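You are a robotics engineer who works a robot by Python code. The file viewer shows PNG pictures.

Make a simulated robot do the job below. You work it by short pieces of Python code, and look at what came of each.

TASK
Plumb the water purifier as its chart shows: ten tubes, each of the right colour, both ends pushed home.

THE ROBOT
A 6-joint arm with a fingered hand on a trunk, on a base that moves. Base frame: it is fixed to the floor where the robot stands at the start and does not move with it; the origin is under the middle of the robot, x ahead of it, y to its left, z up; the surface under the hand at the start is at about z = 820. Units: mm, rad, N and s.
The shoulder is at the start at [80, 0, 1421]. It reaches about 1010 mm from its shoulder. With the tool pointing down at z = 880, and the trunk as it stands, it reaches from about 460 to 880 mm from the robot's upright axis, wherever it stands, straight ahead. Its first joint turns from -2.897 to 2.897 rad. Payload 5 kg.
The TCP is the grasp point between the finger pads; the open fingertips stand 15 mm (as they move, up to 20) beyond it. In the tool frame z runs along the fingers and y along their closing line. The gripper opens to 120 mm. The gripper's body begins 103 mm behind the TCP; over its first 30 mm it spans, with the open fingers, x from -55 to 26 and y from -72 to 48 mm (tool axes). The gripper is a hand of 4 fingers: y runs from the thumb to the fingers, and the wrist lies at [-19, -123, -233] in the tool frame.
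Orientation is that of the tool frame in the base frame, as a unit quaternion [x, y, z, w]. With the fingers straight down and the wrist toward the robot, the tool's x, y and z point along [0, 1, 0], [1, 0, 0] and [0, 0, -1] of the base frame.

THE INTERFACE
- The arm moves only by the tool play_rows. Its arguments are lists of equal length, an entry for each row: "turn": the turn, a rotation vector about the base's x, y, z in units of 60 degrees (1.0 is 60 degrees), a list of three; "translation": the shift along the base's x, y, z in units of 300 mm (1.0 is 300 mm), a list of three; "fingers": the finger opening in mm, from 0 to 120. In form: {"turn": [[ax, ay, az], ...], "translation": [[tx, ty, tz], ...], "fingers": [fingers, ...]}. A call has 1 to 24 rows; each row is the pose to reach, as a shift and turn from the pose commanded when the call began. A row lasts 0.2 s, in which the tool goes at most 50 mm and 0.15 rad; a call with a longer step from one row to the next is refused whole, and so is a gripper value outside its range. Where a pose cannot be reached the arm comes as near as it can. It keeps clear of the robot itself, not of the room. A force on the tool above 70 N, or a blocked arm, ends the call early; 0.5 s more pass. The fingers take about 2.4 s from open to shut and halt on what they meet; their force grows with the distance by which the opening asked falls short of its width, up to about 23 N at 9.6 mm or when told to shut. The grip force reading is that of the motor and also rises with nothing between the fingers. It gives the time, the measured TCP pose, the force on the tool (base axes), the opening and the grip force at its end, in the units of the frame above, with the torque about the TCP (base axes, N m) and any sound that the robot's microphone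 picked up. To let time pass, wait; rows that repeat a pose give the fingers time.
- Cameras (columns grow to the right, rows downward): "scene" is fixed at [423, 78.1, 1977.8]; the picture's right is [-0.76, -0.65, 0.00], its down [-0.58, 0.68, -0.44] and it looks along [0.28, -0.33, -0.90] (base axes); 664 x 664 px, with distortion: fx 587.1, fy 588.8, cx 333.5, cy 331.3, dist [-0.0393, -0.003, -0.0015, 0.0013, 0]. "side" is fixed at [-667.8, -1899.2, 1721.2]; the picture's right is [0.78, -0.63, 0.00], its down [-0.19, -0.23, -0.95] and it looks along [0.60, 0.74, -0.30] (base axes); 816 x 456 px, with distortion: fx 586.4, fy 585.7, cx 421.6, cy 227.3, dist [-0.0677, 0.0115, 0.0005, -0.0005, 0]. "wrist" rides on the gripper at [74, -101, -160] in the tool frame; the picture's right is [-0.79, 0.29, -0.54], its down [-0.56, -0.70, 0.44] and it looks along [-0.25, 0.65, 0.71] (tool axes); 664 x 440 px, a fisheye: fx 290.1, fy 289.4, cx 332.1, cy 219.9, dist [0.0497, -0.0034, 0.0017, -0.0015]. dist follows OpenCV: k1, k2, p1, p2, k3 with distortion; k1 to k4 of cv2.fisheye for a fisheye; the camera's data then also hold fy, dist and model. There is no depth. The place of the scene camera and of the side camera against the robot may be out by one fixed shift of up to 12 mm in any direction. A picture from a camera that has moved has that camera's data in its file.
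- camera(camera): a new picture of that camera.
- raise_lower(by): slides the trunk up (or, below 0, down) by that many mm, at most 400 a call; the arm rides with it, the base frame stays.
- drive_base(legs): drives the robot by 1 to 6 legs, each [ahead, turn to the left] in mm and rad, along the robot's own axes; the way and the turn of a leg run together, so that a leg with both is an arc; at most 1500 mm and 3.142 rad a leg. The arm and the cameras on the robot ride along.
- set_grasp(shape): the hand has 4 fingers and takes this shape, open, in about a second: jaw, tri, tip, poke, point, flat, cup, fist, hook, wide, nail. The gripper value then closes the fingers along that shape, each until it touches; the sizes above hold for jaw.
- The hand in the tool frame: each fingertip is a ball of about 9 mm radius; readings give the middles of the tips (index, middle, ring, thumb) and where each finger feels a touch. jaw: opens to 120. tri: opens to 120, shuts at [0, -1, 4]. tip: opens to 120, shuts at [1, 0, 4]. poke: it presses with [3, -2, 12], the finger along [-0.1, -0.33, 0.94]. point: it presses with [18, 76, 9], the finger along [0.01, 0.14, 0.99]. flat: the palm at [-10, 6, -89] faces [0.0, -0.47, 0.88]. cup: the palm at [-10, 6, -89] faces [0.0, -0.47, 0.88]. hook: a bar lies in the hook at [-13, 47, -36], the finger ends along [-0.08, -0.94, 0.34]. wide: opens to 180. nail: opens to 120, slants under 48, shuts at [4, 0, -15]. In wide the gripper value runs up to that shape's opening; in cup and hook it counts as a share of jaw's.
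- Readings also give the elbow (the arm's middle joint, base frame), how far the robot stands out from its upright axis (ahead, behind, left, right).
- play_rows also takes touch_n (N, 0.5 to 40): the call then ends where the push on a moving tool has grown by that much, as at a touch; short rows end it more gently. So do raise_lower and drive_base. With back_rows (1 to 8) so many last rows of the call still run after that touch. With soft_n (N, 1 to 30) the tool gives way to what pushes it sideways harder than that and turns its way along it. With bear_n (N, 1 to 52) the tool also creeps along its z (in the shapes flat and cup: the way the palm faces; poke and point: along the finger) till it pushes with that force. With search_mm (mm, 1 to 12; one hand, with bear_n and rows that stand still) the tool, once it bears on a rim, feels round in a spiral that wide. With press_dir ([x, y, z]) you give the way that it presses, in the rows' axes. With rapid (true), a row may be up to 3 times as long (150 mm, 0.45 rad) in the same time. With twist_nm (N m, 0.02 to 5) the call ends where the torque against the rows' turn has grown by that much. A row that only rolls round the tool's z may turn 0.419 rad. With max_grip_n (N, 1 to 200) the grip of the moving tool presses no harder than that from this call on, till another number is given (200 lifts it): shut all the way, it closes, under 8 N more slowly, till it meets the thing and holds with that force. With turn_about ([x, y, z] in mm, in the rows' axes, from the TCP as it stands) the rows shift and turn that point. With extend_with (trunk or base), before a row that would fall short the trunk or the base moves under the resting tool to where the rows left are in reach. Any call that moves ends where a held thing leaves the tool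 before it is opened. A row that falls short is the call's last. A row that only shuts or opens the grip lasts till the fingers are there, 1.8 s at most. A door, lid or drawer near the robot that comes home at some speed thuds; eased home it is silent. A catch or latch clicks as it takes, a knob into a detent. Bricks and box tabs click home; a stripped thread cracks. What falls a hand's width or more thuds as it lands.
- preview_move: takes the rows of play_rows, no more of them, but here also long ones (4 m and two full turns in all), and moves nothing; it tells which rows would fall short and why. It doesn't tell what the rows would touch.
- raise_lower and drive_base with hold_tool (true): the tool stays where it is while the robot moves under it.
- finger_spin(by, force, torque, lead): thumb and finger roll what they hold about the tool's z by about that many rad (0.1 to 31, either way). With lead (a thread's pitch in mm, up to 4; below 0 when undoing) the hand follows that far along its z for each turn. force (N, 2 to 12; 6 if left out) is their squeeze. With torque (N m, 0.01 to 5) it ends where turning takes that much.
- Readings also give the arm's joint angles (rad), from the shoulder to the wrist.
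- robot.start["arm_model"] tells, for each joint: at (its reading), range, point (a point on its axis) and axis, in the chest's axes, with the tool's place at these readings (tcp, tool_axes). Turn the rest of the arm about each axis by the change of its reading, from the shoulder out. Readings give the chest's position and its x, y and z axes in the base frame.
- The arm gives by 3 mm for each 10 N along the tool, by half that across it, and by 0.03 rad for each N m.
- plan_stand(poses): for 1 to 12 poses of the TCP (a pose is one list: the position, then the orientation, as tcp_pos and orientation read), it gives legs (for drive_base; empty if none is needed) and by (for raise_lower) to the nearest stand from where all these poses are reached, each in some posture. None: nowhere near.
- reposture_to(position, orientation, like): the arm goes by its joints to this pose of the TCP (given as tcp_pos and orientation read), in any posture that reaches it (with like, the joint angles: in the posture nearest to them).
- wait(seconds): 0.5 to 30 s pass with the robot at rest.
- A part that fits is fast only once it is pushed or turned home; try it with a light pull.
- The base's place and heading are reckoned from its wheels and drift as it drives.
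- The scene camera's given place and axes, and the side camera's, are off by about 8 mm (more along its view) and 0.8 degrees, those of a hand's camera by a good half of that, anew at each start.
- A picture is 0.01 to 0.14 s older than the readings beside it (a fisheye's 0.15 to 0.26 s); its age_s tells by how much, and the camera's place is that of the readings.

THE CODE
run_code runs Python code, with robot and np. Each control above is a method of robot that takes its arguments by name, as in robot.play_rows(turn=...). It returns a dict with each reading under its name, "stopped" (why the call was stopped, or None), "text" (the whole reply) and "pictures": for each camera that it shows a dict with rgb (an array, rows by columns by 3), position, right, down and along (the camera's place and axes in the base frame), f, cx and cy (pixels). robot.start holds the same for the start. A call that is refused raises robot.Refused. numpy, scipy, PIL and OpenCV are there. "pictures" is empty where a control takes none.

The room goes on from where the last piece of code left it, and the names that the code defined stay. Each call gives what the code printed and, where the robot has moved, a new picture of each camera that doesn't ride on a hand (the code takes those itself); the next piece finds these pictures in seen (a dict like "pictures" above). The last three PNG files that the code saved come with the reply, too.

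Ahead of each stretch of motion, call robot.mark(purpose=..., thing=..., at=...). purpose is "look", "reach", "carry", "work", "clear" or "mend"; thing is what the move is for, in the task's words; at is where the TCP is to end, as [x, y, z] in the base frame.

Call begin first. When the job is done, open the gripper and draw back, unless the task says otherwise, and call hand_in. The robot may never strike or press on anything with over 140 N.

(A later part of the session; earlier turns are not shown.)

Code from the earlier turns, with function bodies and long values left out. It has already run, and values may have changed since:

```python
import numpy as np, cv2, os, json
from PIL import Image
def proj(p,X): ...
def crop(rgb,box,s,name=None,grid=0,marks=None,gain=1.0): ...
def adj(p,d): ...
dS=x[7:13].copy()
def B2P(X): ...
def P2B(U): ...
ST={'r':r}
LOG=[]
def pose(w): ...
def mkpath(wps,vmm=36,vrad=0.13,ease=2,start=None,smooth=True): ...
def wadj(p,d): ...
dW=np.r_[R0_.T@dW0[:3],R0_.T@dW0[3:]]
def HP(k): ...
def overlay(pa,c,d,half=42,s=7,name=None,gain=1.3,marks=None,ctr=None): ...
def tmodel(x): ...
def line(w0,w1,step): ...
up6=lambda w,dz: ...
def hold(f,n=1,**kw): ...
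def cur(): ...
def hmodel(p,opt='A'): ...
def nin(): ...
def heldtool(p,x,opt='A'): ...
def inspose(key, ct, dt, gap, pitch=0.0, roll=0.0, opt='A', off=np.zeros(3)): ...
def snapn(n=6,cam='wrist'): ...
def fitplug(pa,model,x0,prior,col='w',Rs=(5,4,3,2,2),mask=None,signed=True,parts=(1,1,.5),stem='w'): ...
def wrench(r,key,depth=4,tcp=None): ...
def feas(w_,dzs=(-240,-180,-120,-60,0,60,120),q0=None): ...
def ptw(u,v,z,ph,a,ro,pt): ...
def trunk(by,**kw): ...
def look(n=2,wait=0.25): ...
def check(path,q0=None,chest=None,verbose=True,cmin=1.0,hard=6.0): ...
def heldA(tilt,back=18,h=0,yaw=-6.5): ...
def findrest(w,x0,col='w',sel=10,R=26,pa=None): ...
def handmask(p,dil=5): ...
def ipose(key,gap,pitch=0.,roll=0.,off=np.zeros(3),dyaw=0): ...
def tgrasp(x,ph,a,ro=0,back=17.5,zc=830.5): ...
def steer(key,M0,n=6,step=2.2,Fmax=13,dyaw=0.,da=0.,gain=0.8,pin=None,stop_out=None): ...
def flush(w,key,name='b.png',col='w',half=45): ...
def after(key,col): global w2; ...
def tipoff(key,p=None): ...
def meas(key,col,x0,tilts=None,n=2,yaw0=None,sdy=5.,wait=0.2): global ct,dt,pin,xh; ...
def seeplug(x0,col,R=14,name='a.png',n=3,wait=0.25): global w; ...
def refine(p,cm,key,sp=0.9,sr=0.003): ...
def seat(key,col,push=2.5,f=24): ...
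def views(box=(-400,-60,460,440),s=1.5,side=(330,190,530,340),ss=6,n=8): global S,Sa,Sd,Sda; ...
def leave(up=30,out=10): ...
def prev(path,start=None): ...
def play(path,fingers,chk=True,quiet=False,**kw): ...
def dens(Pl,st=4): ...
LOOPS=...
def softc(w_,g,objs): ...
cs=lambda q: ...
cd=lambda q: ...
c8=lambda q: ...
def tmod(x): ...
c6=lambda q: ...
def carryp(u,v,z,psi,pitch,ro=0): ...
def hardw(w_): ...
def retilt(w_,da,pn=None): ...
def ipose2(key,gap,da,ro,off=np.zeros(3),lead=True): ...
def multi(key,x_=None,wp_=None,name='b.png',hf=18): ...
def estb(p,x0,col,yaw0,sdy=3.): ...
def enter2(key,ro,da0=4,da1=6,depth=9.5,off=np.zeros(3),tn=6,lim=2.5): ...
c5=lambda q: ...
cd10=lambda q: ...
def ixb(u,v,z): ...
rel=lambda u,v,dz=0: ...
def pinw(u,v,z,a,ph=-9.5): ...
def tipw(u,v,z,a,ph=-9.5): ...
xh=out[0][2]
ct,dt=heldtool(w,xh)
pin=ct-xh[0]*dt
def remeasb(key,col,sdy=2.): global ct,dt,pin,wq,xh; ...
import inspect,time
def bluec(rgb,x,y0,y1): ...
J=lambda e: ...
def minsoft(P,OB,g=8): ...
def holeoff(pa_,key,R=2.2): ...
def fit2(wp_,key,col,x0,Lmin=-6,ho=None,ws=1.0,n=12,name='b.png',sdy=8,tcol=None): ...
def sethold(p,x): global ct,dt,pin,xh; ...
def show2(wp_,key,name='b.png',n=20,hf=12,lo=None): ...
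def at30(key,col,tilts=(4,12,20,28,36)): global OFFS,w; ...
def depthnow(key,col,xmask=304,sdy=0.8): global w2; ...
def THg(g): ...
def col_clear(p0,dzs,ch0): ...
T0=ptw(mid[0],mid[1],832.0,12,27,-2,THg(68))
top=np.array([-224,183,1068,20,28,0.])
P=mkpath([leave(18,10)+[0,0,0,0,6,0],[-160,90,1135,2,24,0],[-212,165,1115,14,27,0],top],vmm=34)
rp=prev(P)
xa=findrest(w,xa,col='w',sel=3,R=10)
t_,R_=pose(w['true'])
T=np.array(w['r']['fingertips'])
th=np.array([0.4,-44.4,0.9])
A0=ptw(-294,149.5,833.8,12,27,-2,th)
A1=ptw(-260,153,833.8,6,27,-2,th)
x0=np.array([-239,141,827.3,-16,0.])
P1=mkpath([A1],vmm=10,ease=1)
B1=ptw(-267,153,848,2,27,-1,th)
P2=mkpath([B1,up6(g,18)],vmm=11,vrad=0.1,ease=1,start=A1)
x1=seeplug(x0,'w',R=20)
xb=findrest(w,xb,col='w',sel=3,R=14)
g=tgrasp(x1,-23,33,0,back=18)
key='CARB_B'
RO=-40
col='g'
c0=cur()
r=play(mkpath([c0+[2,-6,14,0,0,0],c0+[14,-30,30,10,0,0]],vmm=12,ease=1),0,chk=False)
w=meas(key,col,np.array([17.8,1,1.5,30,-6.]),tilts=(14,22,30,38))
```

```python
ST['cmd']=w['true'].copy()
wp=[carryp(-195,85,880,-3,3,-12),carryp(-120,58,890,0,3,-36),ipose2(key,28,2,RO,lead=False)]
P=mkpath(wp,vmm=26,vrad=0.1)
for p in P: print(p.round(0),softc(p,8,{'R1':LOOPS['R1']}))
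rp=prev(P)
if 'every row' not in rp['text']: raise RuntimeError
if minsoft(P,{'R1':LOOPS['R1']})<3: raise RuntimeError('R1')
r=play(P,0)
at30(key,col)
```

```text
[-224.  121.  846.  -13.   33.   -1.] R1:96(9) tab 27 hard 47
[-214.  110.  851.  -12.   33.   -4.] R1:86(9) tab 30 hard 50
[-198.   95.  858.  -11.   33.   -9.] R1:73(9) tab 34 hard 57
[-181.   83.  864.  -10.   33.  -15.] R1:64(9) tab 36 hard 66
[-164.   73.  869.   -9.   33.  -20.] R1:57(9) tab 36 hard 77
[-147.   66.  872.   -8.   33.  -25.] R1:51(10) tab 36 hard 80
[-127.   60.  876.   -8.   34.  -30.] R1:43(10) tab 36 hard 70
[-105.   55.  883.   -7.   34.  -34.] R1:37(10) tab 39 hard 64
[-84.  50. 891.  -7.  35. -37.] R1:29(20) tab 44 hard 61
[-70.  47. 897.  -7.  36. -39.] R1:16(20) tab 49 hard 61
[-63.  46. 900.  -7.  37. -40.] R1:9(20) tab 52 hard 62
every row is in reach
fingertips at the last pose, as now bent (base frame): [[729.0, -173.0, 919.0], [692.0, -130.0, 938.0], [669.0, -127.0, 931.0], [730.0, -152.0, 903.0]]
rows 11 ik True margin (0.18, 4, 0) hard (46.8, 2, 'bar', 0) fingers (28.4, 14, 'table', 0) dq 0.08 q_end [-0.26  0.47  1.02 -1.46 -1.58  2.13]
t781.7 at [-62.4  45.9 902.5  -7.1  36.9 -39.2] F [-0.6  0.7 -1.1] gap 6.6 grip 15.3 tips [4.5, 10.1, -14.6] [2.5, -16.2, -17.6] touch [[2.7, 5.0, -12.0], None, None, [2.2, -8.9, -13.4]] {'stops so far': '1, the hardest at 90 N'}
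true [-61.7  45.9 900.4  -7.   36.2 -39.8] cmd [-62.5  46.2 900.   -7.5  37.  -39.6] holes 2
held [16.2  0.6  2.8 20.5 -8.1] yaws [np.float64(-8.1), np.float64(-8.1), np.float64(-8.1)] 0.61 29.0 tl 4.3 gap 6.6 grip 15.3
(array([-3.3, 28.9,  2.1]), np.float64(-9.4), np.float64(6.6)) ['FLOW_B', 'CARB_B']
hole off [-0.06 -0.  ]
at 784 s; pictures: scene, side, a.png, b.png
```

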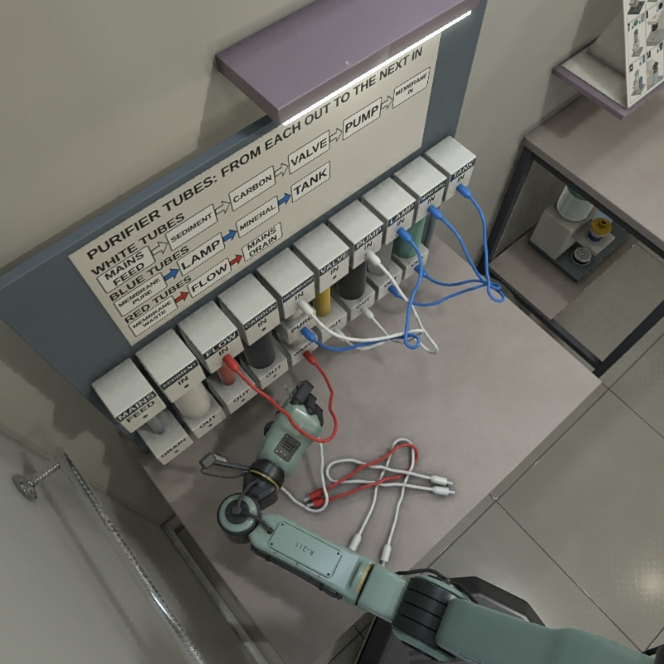

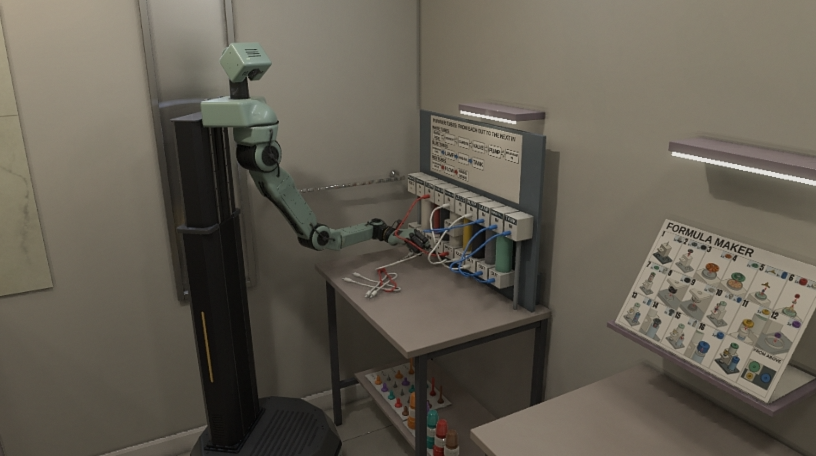

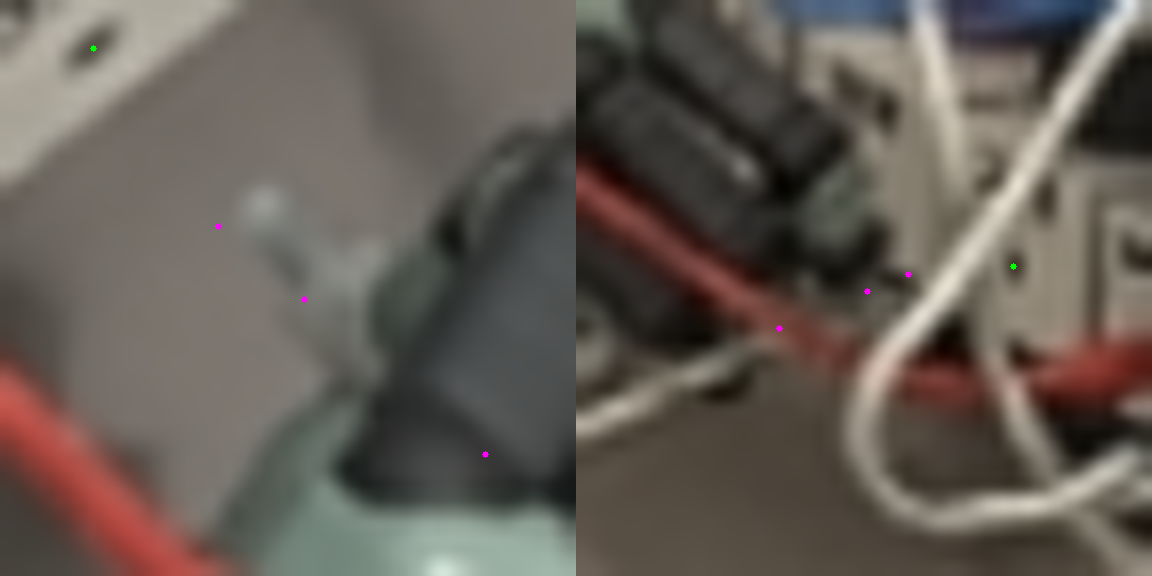

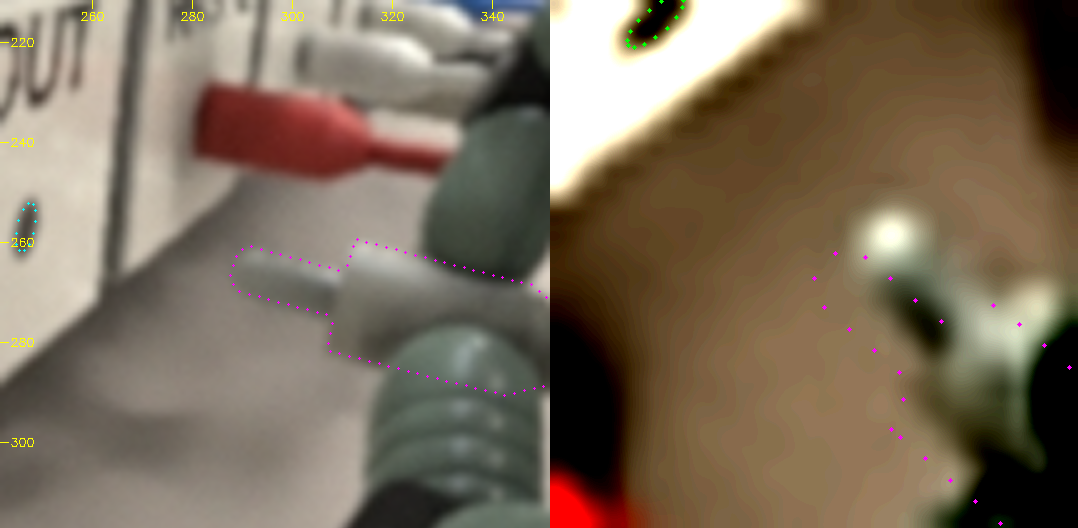

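```python
def scantilt(wp_,key,col,tilts,name='b.png',n=20,hf=13,sdy=8):
    pw=wadj(wp_,dW); m=handmask(wp_,3); ps=adj(snapn(n,'scene'),dS); ho=holeoff(ps,key)
    if abs(ho).max()>0.7: ho=ho*0
    ps=dict(ps); ps['cx']+=ho[0]; ps['cy']+=ho[1]; t1,R1=pose(cur()); out=[]; x0=xh.copy()
    c=t1+R1@ct; d=R1@dt; s=540//(2*hf); ctr=np.round(proj(ps,c+9*d)[0]).astype(int); im=crop(ps['rgb'],(ctr[0]-hf,ctr[1]-hf,ctr[0]+hf,ctr[1]+hf),s).astype(float)
    mm=im[im.shape[0]//4:-im.shape[0]//4,im.shape[1]//4:-im.shape[1]//4]; a,b=np.percentile(mm,[0.5,99.5]); im=np.clip((im-a)/(b-a)*170+50,0,255).astype(np.uint8).copy()
    for tl in tilts:
        xi=x0.copy(); xi[4]+=0.5*(tl-xi[3]); xi[3]=tl
        x,inf=fitplug(pw,hmodel(wp_),xi,lambda x:1.5*(x-xi)/np.array([4,0.4,1.2,0.05,sdy]),col=col,stem='g',mask=m,Rs=(3,2,2),parts=(.8,1,0))
        c_,d_=heldtool(wp_,x); c=t1+R1@c_; d=R1@d_; out.append(x); print(x.round(1),inf['rms'],inf['W'],(B2P(c+13.8*d)-B2P(HP(key))).round(1))
        Q=((proj(ps,np.array([c+11*d,c]))-ctr+hf+.5)*s).round().astype(int); cv2.circle(im,tuple(Q[0].tolist()),3,(255,0,255),-1); cv2.circle(im,tuple(Q[1].tolist()),2,(0,0,255),-1); cv2.putText(im,str(tl),(int(Q[0][0])-25,int(Q[0][1])-6),0,0.4,(255,255,0),1)
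    Image.fromarray(im).save(name); return out
XS=scantilt(w,key,col,(20,24,28,32,36))
```

```text
[16.3  0.5  3.2 20.  -7.7] 0.53 32.0 [-3.1 28.8  2.1]
[16.7  0.5  3.2 24.  -5.4] 0.58 32.0 [-0.9 28.2  1.4]
[16.9  0.5  3.2 28.  -3. ] 0.59 31.0 [ 1.4 28.   0.6]
[17.4  0.5  3.2 32.  -0.6] 0.6 30.0 [ 3.8 27.8 -0.3]
[17.7  0.5  3.1 36.   1.6] 0.64 28.0 [ 6.1 27.9 -1.1]
at 784 s; pictures: b.png
```

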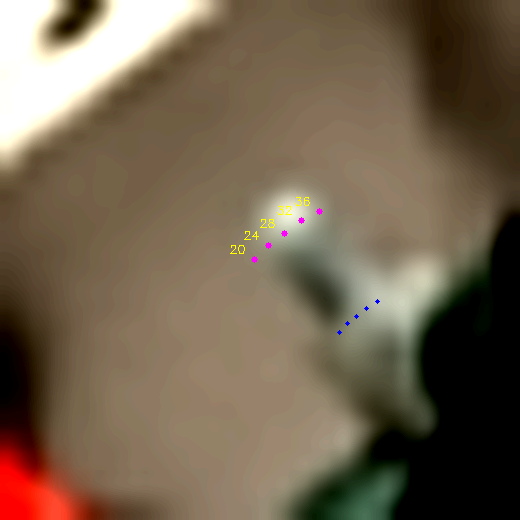

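```python
sethold(w,[17.1,0.5,3.2,29.7,-2.0]); print(tipoff(key))
p_=ipose(key,-13.8,0,RO); print(softc(p_,8,{'R1':LOOPS['R1']}),feas(p_,dzs=(-58,)))
a1=ipose2(key,9,0,RO); r=play(mkpath([a1],vmm=12,vrad=0.08,ease=1),0,quiet=True,chk=False)
M0=np.mean([wrench(l,key)[1] for l in LOG[-2:]],0)
time.sleep(0.2); wq=snapn(2); ST['cmd']=refine(wq,cur(),key)
def refit(wp_,col,sd=(1,0.4,1.0,1.5,1.0)):
    x0=xh.copy(); xn,inf=fitplug(wadj(wp_,dW),hmodel(wp_),x0,lambda x:1.5*(x-x0)/np.array(sd),col=col,stem='g',mask=handmask(wp_,3),Rs=(3,2,2),parts=(.7,1,0)); print('held',xn.round(1),inf['rms'],inf['W'],'gap',wp_['r']['finger_gap'],'grip',wp_['r']['grasp_force']); sethold(wp_,xn); print(tipoff(key))
refit(wq,col); show2(wq,key,n=16)
```

```text
(array([ 2.4, 27.9,  0.2]), np.float64(1.1), np.float64(3.7))
R1:34(20) tab 54 hard 28  -58:m0.48j4c7q7=2.1
t785.0 at [-63.   27.  903.5  -3.1  32.2 -39.9] F [-0.3  0.6 -0.3] gap 4.8 grip 14.7 tips [6.9, 10.0, -14.4] [0.6, -16.7, -17.0] touch [[3.8, 4.7, -10.4], None, None, [1.0, -8.7, -10.3]] {'stops so far': '1, the hardest at 90 N'}
refined [-63.1  27.4 902.4  -2.8  31.5 -40.2] chain [-63.6  27.4 901.9  -2.8  31.4 -40. ] holes ['FLOW_B', 'CARB_B']
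held [17.2  0.4  3.6 29.9 -2.1] 0.74 24.0 gap 4.8 grip 14.7
(array([ 0.6,  8.5, -0.3]), np.float64(-0.0), np.float64(-0.2))
hole off [0.01 0.21]
at 785 s; pictures: scene, side, b.png
```

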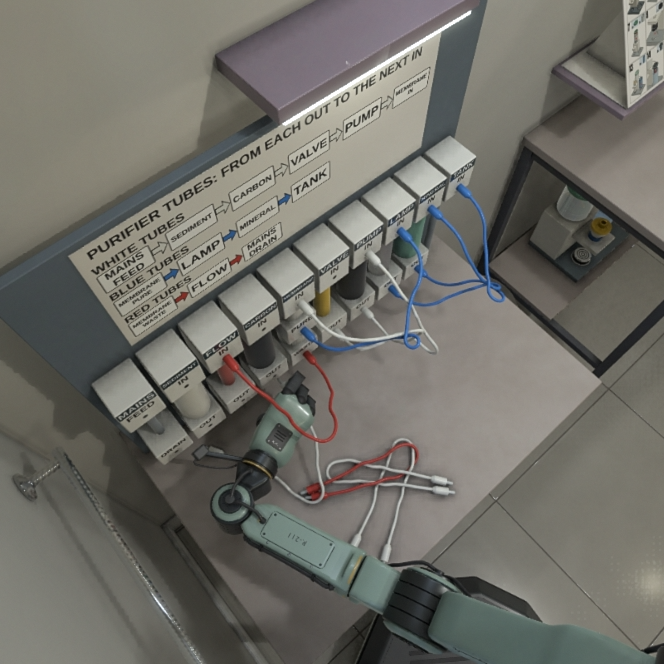

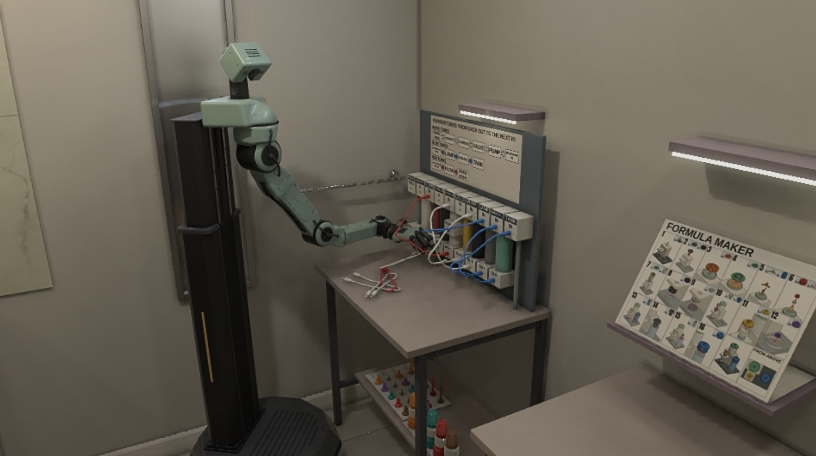

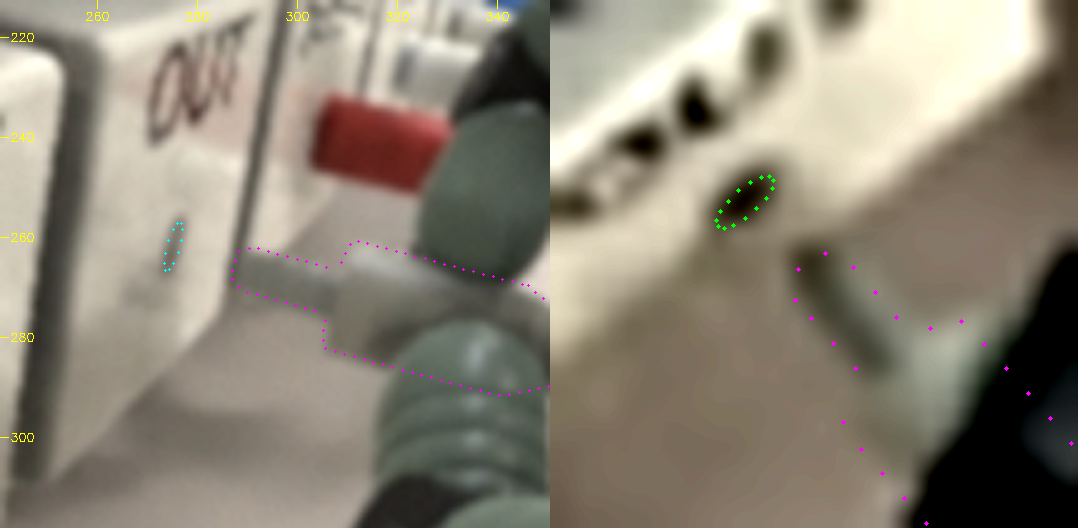

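```python
dep=enter2(key,RO,da0=0,da1=0,tn=4)
after(key,col)
```

```text
t788.2 at [-64.6  12.8 902.9  -3.   32.5 -39.7] F [0.  0.3 0.1] gap 4.0 grip 22.7 tips [4.7, 9.3, -13.4] [0.8, -15.9, -16.2] touch [[0.9, 4.5, -8.3], None, None, [-0.6, -8.9, -9.9]] STOP stopped in row 13: the force on the tool changed by as much as was asked; the commanded pose now lies on the r {'stops so far': '1, the hardest at 90 N'}
F [-0.3 -0.   0.1] M [-44.   53.5  29. ] out 25.6 depth 5.4 minclear 32.1
true [-63.6  12.5 901.2  -2.4  32.  -40. ] cmd [-64.6  12.8 902.9  -3.   32.5 -39.7] holes 1
pinch-hole (right,out,up) [-1.6 25.3  0.1] tipline 8.8
at 788 s; pictures: scene, side, b.png
```

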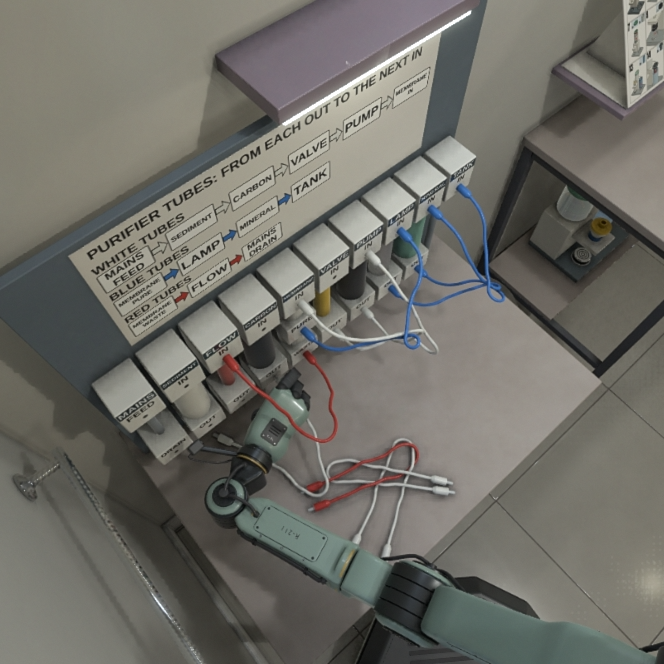

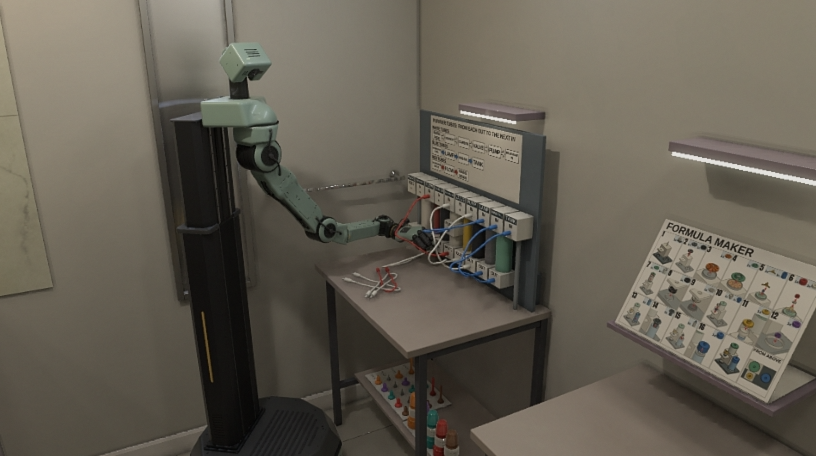

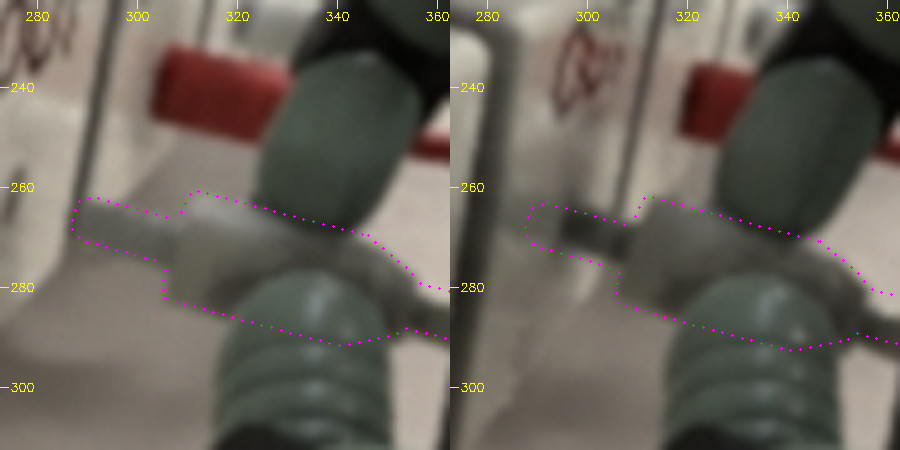

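```python
r=steer(key,M0,n=9,step=2.4,Fmax=17,pin=pin,stop_out=12.5)
print(r.get('touch'))
if r.get('heard'):
    seat(key,'w'); w=look(); flush(w,key,'a.png',col='g')
else: after(key,col)
views((-400,-20,200,440),1.8,side=(320,200,470,310),ss=7,n=10)
```

```text
t789.0 du 0.4 dz 0.7 s 2.4 -> F [-4.3 -0.6  0.2] M [-43.   42.5  57. ] out 24.8 gap 5.3 grip 18.2 tl 11 
t789.8 du 0.7 dz 0.6 s 2.4 -> F [-3.1  2.6  0.8] M [-36.   74.5  -8. ] out 24.3 gap 4.5 grip 23.1 tl 11 
t790.3 du -0.1 dz 1.0 s 2.4 -> F [-6.9  0.2 -0.9] M [-8.  27.5 21. ] out 22.6 gap 4.6 grip 23.3 tl 11 
t790.7 du 0.3 dz 0.4 s 2.4 -> F [-10.    1.8  -1.1] M [-43.    3.5 -20. ] out 22.8 gap 4.7 grip 22.8 tl 11 
t791.4 du -0.2 dz 0.0 s 2.4 -> F [-9.5  2.2 -0.2] M [-26.   32.5 -26. ] out 19.0 gap 5.1 grip 23.2 tl 12 
t791.8 du -0.3 dz 0.4 s 2.4 -> F [-13.8   2.6   0.6] M [  4.   43.5 -41. ] out 16.8 gap 5.4 grip 23.2 tl 13 
t792.4 du -0.5 dz 0.6 s 1.6 -> F [-12.1   1.7  -0.5] M [-57.  -12.5 -38. ] out 15.2 gap 5.0 grip 22.7 tl 16 
t793.0 du -0.5 dz -0.2 s 2.4 -> F [-10.    0.2   1.4] M [-92.    9.5  -2. ] out 13.2 gap 4.5 grip 22.9 tl 16 snap
[[3.1, 4.1, -9.3], None, None, [-1.6, -8.4, -10.8]]
t793.5 at [-65.7  -0.1 906.7  -3.1  32.4 -39.7] F [-0.3 14.5  0.4] gap 4.8 grip 22.4 tips [6.6, 8.7, -14.9] [-1.9, -15.1, -16.8] touch [[2.6, 4.8, -8.7], None, None, [-1.5, -9.8, -10.4]] {'stops so far': '1, the hardest at 90 N'}
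t794.2 at [-64.    3.3 905.5  -3.   32.5 -39.7] F [-1.7 -5.5 -0.3] gap 3.3 grip 22.9 tips [6.6, 8.7, -14.9] [2.7, -15.6, -16.2] touch [[2.7, 3.6, -9.2], None, None, [1.4, -10.0, -9.0]] {'stops so far': '1, the hardest at 90 N'}
t794.9 at [-65.2   2.9 907.3  -3.3  32.5 -39.3] F [-2.4  1.8  0.6] gap 5.7 grip 0.0 tips [6.7, 9.7, -14.4] [2.2, -17.9, -15.9] touch [None, None, None, [0.5, -10.3, -11.4]] {'stops so far': '1, the hardest at 90 N'}
t795.6 at [-63.2   1.4 906.3  -3.2  32.6 -39.3] F [ 0.3  0.3 -0.3] mean [-0.   0.3 -0. ] gap 25.8 grip 0.1 tips [4.0, 21.4, -14.9] [3.1, -23.1, -16.7] {'stops so far': '1, the hardest at 90 N'}
CARB_B pushed -14.5 pulled 5.5 out at pull 14.7
true [-61.2   2.1 905.1  -2.4  32.2 -39.8] cmd [-64.9   2.2 906.8  -3.   32.5 -39.7] holes 1
CARB_B shoulder stands out by 0.4 [ 0.   0.4  0.  -0.1  0.2] 0.68 20.0
at 796 s; pictures: scene, side, a.png, b.png, c.png
```

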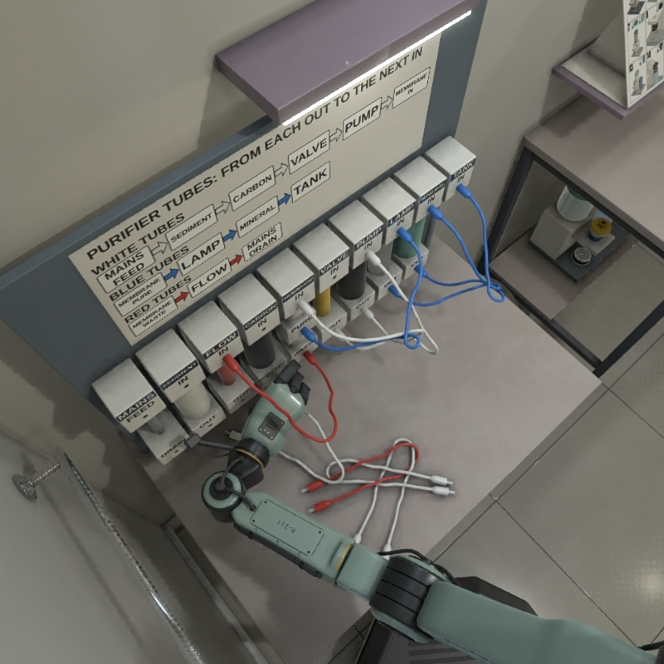

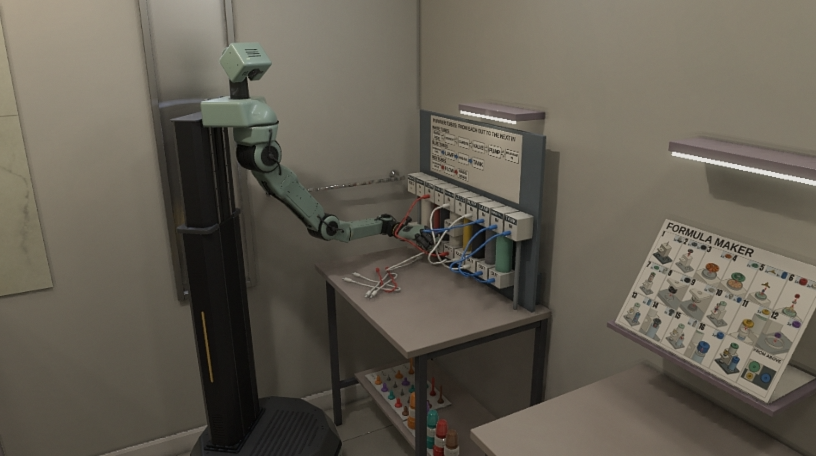

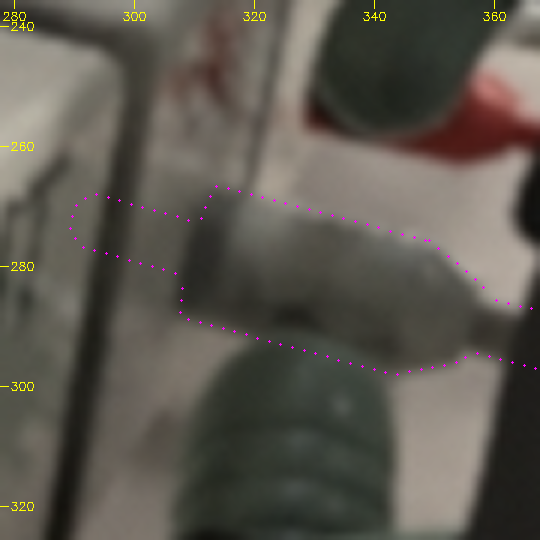

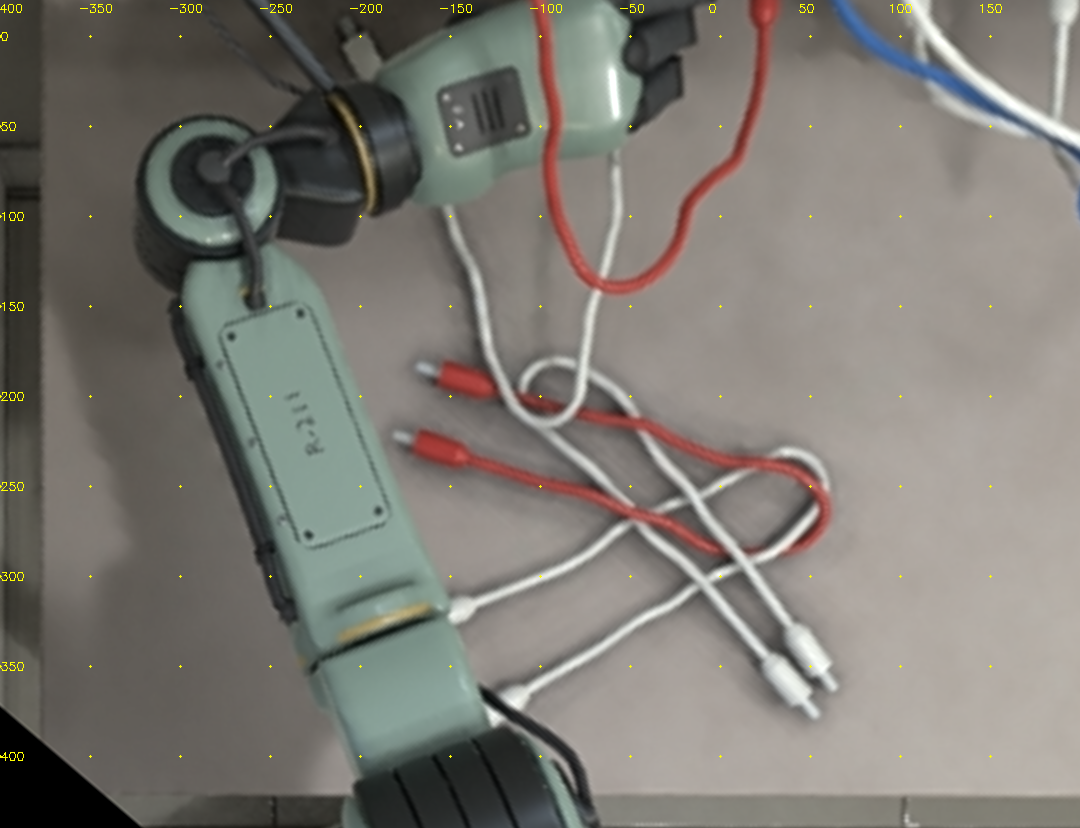

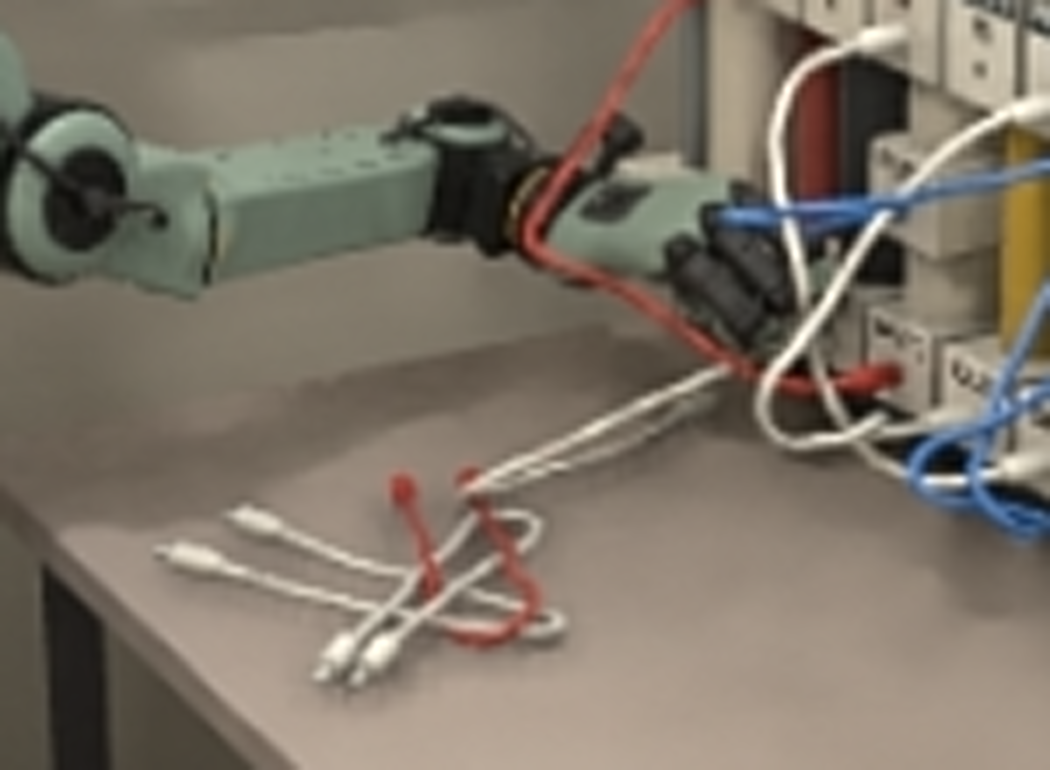

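```python
ST['cmd']=w['true'].copy(); c0=cur()
x0=np.array([-203,2,827.3,25,0.]); g=tgrasp(x0,17,27,0,back=18); pre=up6(g,24)+[0,6,0,0,0,0]
own=dens(np.array([[-73.6,-7,909.7],[-73.6,25,909.7],[-75,70,898],[-80,130,872],[-88,195,845]]),3)
OB={'R1':LOOPS['R1'],'own':own}
P=mkpath([leave(26,2),[-120,35,925,0,32,-36],[-175,45,895,10,29,-14],pre],vmm=24,vrad=0.11)
for p in P: print(p.round(0),softc(p,28,OB))
print(softc(g,24,OB)); check([g]); rp=prev(P)
if 'every row' not in rp['text'] or minsoft(P[1:],OB,28)<4: raise RuntimeError
robot.mark(purpose='clear',thing='white tube at CARBON OUT',at=P2B(P[2][:3]).tolist())
r=play(P[:3],26)
robot.mark(purpose='reach',thing='second end of the white tube',at=P2B(g[:3]).tolist())
r=play(P[3:],30)
x1=seeplug(x0,'w',R=18)
```

```text
[-66.   7. 910.  -2.  32. -40.] R1:36(11) own:7(24) tab 62 hard 34
[-77.  15. 918.  -2.  32. -39.] R1:31(8) own:17(24) tab 70 hard 47
[-97.  26. 923.  -1.  32. -38.] R1:19(11) own:30(23) tab 77 hard 66
[-120.   34.  921.    1.   32.  -34.] R1:15(11) own:40(23) tab 78 hard 79
[-139.   38.  914.    3.   31.  -28.] R1:20(11) own:42(16) tab 76 hard 79
[-153.   41.  906.    6.   30.  -23.] R1:27(11) own:43(16) tab 72 hard 72
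[-166.   40.  894.    9.   29.  -17.] R1:38(11) own:46(16) tab 64 hard 72
[-177.   36.  878.   12.   29.  -11.] R1:54(11) own:42(15) tab 53 hard 62
[-187.   29.  859.   14.   28.   -5.] R1:70(8) own:42(15) tab 39 hard 48
[-193.   23.  846.   16.   27.   -2.] R1:76(4) own:49(15) tab 28 hard 39
[-195.   20.  839.   17.   27.    0.] R1:75(4) own:52(11) tab 22 hard 34
R1:87(4) own:52(11) tab -2 hard 28
rows 1 ik True margin (0.68, 4, 0) hard (28.2, 9, 'front', 0) fingers (-0.8, 14, 'table', 0) dq 0.73 q_end [-0.23  0.46  1.21 -0.7  -1.32  1.86]
every row is in reach
fingertips at the last pose, as now bent (base frame): [[775.0, -64.0, 855.0], [739.0, -45.0, 887.0], [714.0, -45.0, 886.0], [766.0, -21.0, 857.0]]
rows 3 ik True margin (0.44, 4, 2) hard (33.6, 0, 'front', 0) fingers (9.9, 14, 'front', 0) dq 0.08 q_end [-0.29  0.52  1.05 -1.41 -1.57  2.01]
t796.7 at [-101.7   27.6  924.    -2.1   32.7  -37.3] F [-0.4  0.9 -0.2] gap 26.2 grip 0.0 tips [4.8, 22.9, -15.2] [3.1, -23.1, -16.7] {'stops so far': '1, the hardest at 90 N'}
rows 8 ik True margin (0.43, 4, 0) hard (34.2, 9, 'front', 7) fingers (13.9, 15, 'front', 7) dq 0.12 q_end [-0.24  0.45  1.3  -0.69 -1.39  1.81]
t798.7 at [-199.7   21.4  841.1   16.5   26.7    0.3] F [-0.8 -0.7  0.1] gap 30.3 grip 0.1 tips [3.6, 23.7, -15.2] [2.4, -25.2, -17.2] {'stops so far': '1, the hardest at 90 N'}
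true [-200.5   23.5  840.4   16.5   26.2    0.4] cmd [-195.2   20.4  838.7   17.    27.     0. ] holes 3
tips [array([-176.7,   20.1,  855.5]), array([-223.1,   35.9,  857.1])]
plug [-203.8    3.   827.7   31.9    0.9] score 22.6 0.99 79.0
in tool (back,y,h,tilt,yaw) [ 21.8   9.9  28.9  25.4 -15.4]
at 799 s; pictures: scene, side, a.png
```

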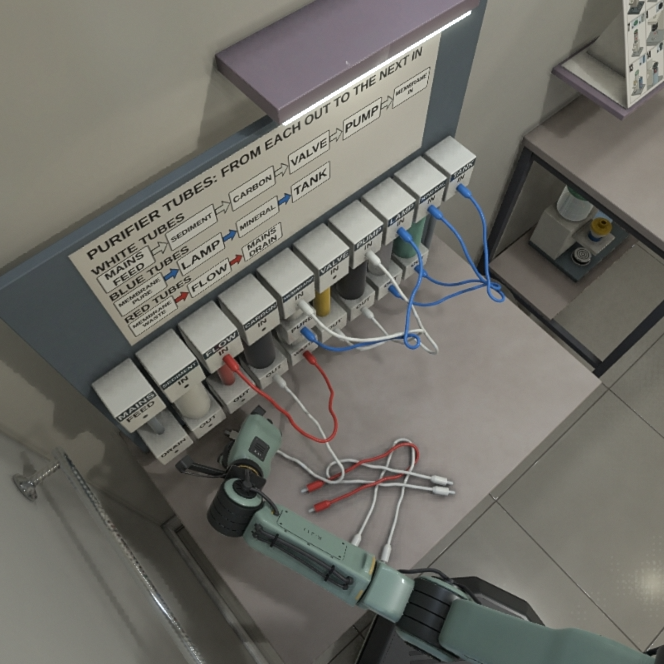

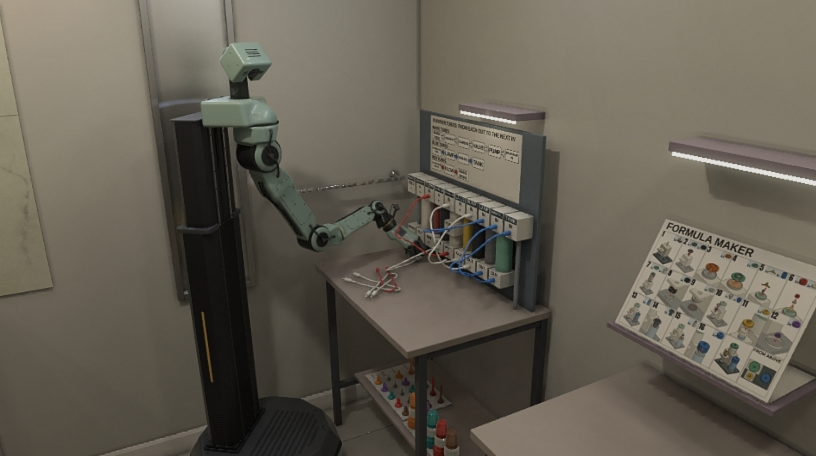

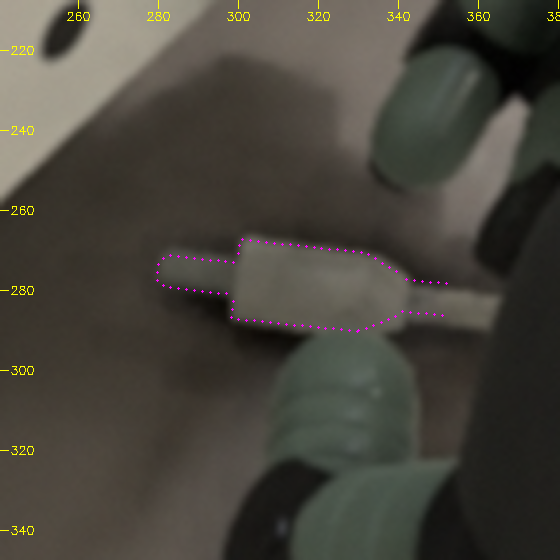

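```python
g=tgrasp(x1,23,25,0,back=18); print(g.round(1)); check([up6(g,12)])
r=play(np.r_[line(cur(),up6(g,13),6),line(up6(g,13),up6(g,4),4.5),line(up6(g,4),up6(g,-5),1.4)],26,touch_n=2.5,chk=False)
if r['tcp_pos'][2]>819.5: raise RuntimeError('stopped high')
r=hold(0,1,bear_n=4,press_dir=[0,0,-1],max_grip_n=200); ST['cmd']=None
key='VALVE_T'; RO=0; col='g'
robot.mark(purpose='carry',thing='second end of the white tube',at=(HP(key)-35*nin()).tolist())
c0=cur(); r=play(mkpath([c0+[-2,14,14,0,0,0],c0+[-22,55,45,3,6,0]],vmm=15,ease=1),0,chk=False)
w=meas(key,col,np.array([17.8,1,1.5,24,-8.]),tilts=(14,22,30))
overlay(wadj(w,dW),*hmodel(w)(xh),name='a.png',half=50,s=6,gain=1.4)
```

```text
[-194.4   14.8  814.6   23.    25.     0. ]
rows 1 ik True margin (0.69, 4, 0) hard (22.1, 9, 'front', 0) fingers (10.2, 15, 'front', 0) dq 0.12 q_end [-0.21  0.44  1.29 -0.65 -1.32  1.7 ]
t801.4 at [-193.2   12.6  814.7   22.8   25.7    0.4] F [ 0.5 -0.4  1.2] gap 26.4 grip 0.0 tips [4.1, 22.2, -14.8] [3.3, -23.0, -16.5] touch [None, None, None, [-1.7, -21.2, -7.1]] STOP stopped in row 11: the force on the tool changed by as much as was asked; the commanded pose now lies on the r {'stops so far': '1, the hardest at 90 N'}
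t803.5 at [-193.    13.1  813.9   22.8   25.8    0.5] F [-0.7  0.5  3.7] gap 8.8 grip 22.7 tips [7.3, 9.5, -15.7] [3.4, -16.6, -17.0] touch [[6.0, 5.3, -14.6], None, None, [5.2, -11.9, -12.4]] {'stops so far': '1, the hardest at 90 N'}
t805.3 at [-213.4   67.8  856.8   26.    31.3   -0.3] F [-0.  -0.3  0.6] gap 7.6 grip 10.3 tips [4.9, 10.7, -15.2] [3.4, -16.6, -17.0] touch [[3.9, 4.8, -14.7], None, None, [3.1, -9.3, -14.4]] {'stops so far': '1, the hardest at 90 N'}
true [-215.3   70.4  855.6   25.9   31.1   -0.3] cmd [-215.    68.1  858.9   25.8   31.8    0.5] holes 3
held [18.3  0.5  1.3 22.5 -9.4] yaws [np.float64(-9.8), np.float64(-9.8), np.float64(-8.5)] 0.61 35.0 tl 3.1 gap 7.6 grip 10.3
at 806 s; pictures: scene, side, a.png
```

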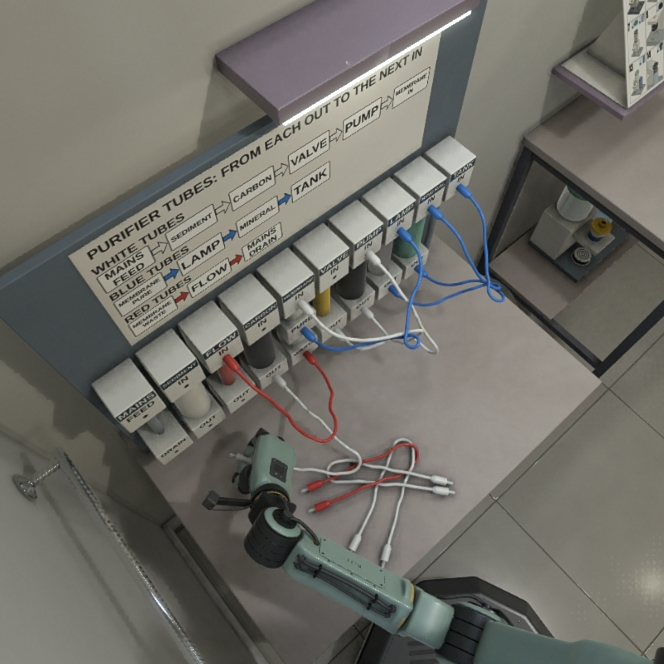

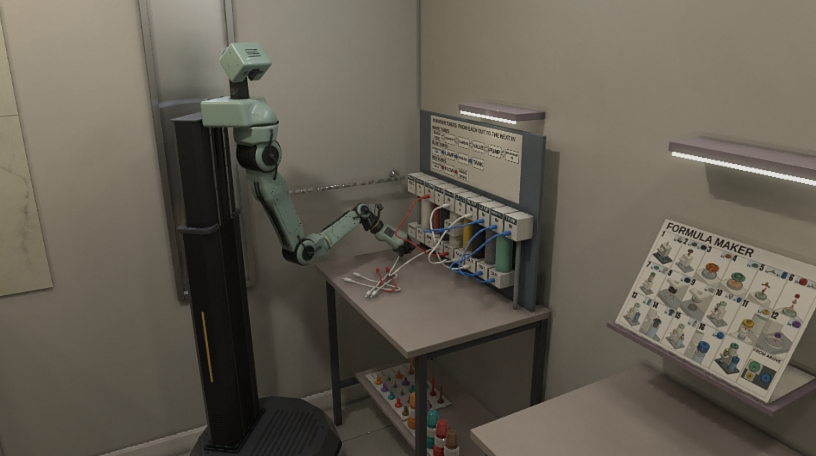

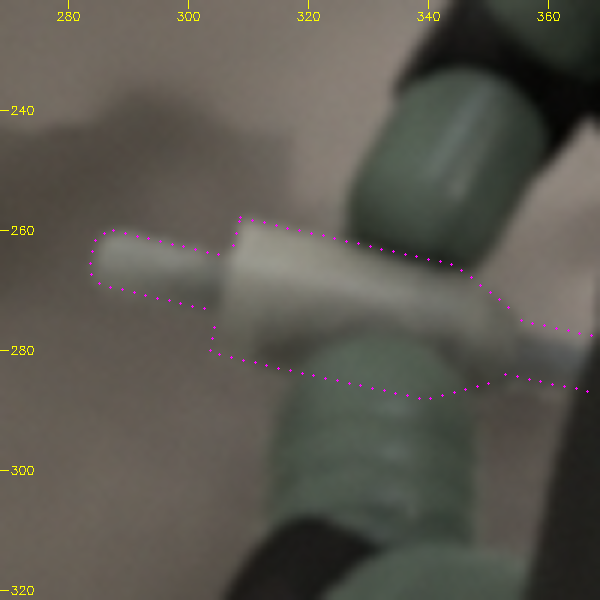

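```python
ST['cmd']=w['true'].copy(); c0=cur()
OB={k:LOOPS[k] for k in('R1','W2','W1','B3')}
print(col_clear(c0,np.arange(0,131,15),-58),minsoft([up6(c0,z) for z in np.arange(0,131,15)],OB))
s0=up6(c0,130)
wp=[carryp(-228,92,1100,32,24),carryp(-200,105,1205,22,26),carryp(-40,115,1205,8,26),carryp(72,85,1170,0,20),ipose(key,28,13,RO)]
P=mkpath(wp,vmm=34,start=s0)
for p in P: print(p.round(0),softc(p,8,OB),feas(p,dzs=(72,)))
for a in (10,22):
    c_,d_=heldA(a,17,3,-5); p_=inspose(key,c_,d_,-13.8); print(a,softc(p_,8,OB),feas(p_,dzs=(72,)))
```

```text
(39, np.float64(0.65)) 11
[-217.   72.  997.   26.   33.   -0.] R1:17(10) W2:161(15) W1:257(15) B3:153(15) tab 179 hard 88  72:m0.65j4c74q7=1.7
[-220.   75. 1019.   25.   36.   -0.] R1:12(15) W2:156(15) W1:269(15) B3:160(15) tab 201 hard 95  72:m0.65j4c70q7=1.7
[-222.   79. 1052.   25.   40.   -0.] R1:6(15) W2:153(15) W1:289(15) B3:173(15) tab 231 hard 105  72:m0.64j4c69q7=1.7
[-223.   83. 1085.   24.   44.   -0.] R1:28(15) W2:155(15) W1:303(15) B3:188(15) tab 260 hard 114  72:m0.61j4c72q7=1.7
[-220.   87. 1118.   22.   47.   -0.] R1:45(16) W2:160(15) W1:304(15) B3:206(15) tab 291 hard 124  72:m0.56j4c78q7=1.8
[-212.   91. 1151.   19.   48.    0.] R1:68(16) W2:166(15) W1:304(15) B3:222(20) tab 322 hard 138  72:m0.49j4c85q7=1.7
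[-190.   95. 1175.   15.   48.    0.] R1:89(16) W2:165(15) W1:294(15) B3:226(20) tab 346 hard 153  72:m0.42j4c94q7=1.7
[-159.   98. 1188.   12.   48.    0.] R1:105(23) W2:153(16) W1:273(15) B3:219(20) tab 359 hard 154  72:m0.38j4c99q7=1.7
[-126.  100. 1192.    8.   48.    0.] R1:111(24) W2:135(16) W1:248(15) B3:205(16) tab 362 hard 154  72:m0.37j4c99q7=1.7
[ -92.  102. 1191.    6.   48.    0.] R1:113(14) W2:119(16) W1:223(15) B3:189(16) tab 362 hard 156  72:m0.37j4c99q7=1.7
[ -59.  102. 1189.    3.   48.    0.] R1:118(14) W2:107(16) W1:197(15) B3:168(20) tab 360 hard 159  72:m0.37j4c99q7=1.7
[ -25.   99. 1184.    0.   47.    0.] R1:127(14) W2:99(16) W1:169(16) B3:145(20) tab 356 hard 154  72:m0.38j4c99q7=1.7
[   7.   94. 1177.   -2.   46.    0.] R1:140(14) W2:90(24) W1:140(16) B3:124(20) tab 350 hard 150  72:m0.38j4c99q7=1.7
[  37.   86. 1165.   -4.   44.    0.] R1:153(14) W2:75(14) W1:110(16) B3:103(20) tab 340 hard 146  72:m0.39j4c91q7=1.7
[  61.   74. 1145.   -6.   42.    0.] R1:163(14) W2:51(14) W1:77(16) B3:80(20) tab 322 hard 128  72:m0.41j4c77q7=1.7
[  76.   61. 1118.   -8.   39.    1.] R1:167(14) W2:28(14) W1:45(16) B3:54(20) tab 298 hard 106  72:m0.42j4c61q7=1.7
[  81.   51. 1099.   -9.   36.    2.] R1:166(13) W2:18(14) W1:28(16) B3:38(20) tab 280 hard 91  72:m0.43j4c51q7=1.7
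[  83.   47. 1088.   -9.   35.    2.] R1:164(4) W2:17(14) W1:23(16) B3:31(20) tab 271 hard 85  72:m0.43j4c46q7=1.7
10 R1:171(13) W2:22(14) W1:20(15) B3:74(20) tab 282 hard 14  72:m0.21j4c6q7=1.5
22 R1:168(4) W2:21(14) W1:19(15) B3:66(20) tab 281 hard 28  72:m0.34j4c6q7=1.5
at 806 s; pictures: none, as the robot has not moved
```

```python
r=trunk(130)
wp=[carryp(-250,85,1040,36,16),carryp(-240,98,1140,32,25),carryp(-190,108,1210,22,26),carryp(-40,115,1205,8,26),carryp(72,85,1170,0,20),ipose(key,28,13,RO)]
P=mkpath(wp,vmm=34); print(minsoft(P,OB)); rp=prev(P)
if 'every row' not in rp['text']: raise RuntimeError
r=play(P,0)
at30(key,col)
```

```text
t807.7 at [-213.9   69.4  986.    26.    31.3   -0.2] F [ 0.2 -1.  -0.3] gap 7.6 grip 10.1 tips [4.9, 10.7, -15.2] [3.4, -16.6, -17.0] touch [[3.9, 5.3, -14.0], None, None, [3.3, -8.7, -15.3]] {'stops so far': '1, the hardest at 90 N'}
17
every row is in reach
fingertips at the last pose, as now bent (base frame): [[705.0, -329.0, 1104.0], [665.0, -304.0, 1140.0], [644.0, -296.0, 1133.0], [710.0, -302.0, 1105.0]]
rows 19 ik True margin (0.37, 4, 9) hard (85.2, 9, 'front', 18) fingers (45.8, 14, 'front', 18) dq 0.11 q_end [ 0.17  0.41  1.68 -0.68 -1.57  1.73]
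t812.2 at [  84.3   47.3 1089.9   -9.4   35.7    2.3] F [-0.6  0.2  0.5] gap 6.1 grip 10.0 tips [6.1, 10.7, -14.5] [3.5, -15.9, -16.5] touch [[4.6, 5.1, -12.1], None, None, [4.1, -8.5, -12.8]] {'stops so far': '1, the hardest at 90 N'}
true [  83.6   47.2 1089.7   -9.4   35.7    2.3] cmd [  83.    46.7 1088.4   -9.3   35.3    2.1] holes 1
held [19.2  0.5  2.7  2.8 -8.7] yaws [np.float64(-8.7), np.float64(-8.7), np.float64(-8.7)] 0.93 18.0 tl 5.6 gap 6.1 grip 10.0
(array([ 1.2, 30.2, 10.8]), np.float64(0.3), np.float64(31.1)) ['VALVE_T']
hole off [-0.04 -0.09]
at 820 s; pictures: scene, side, a.png, b.png
```

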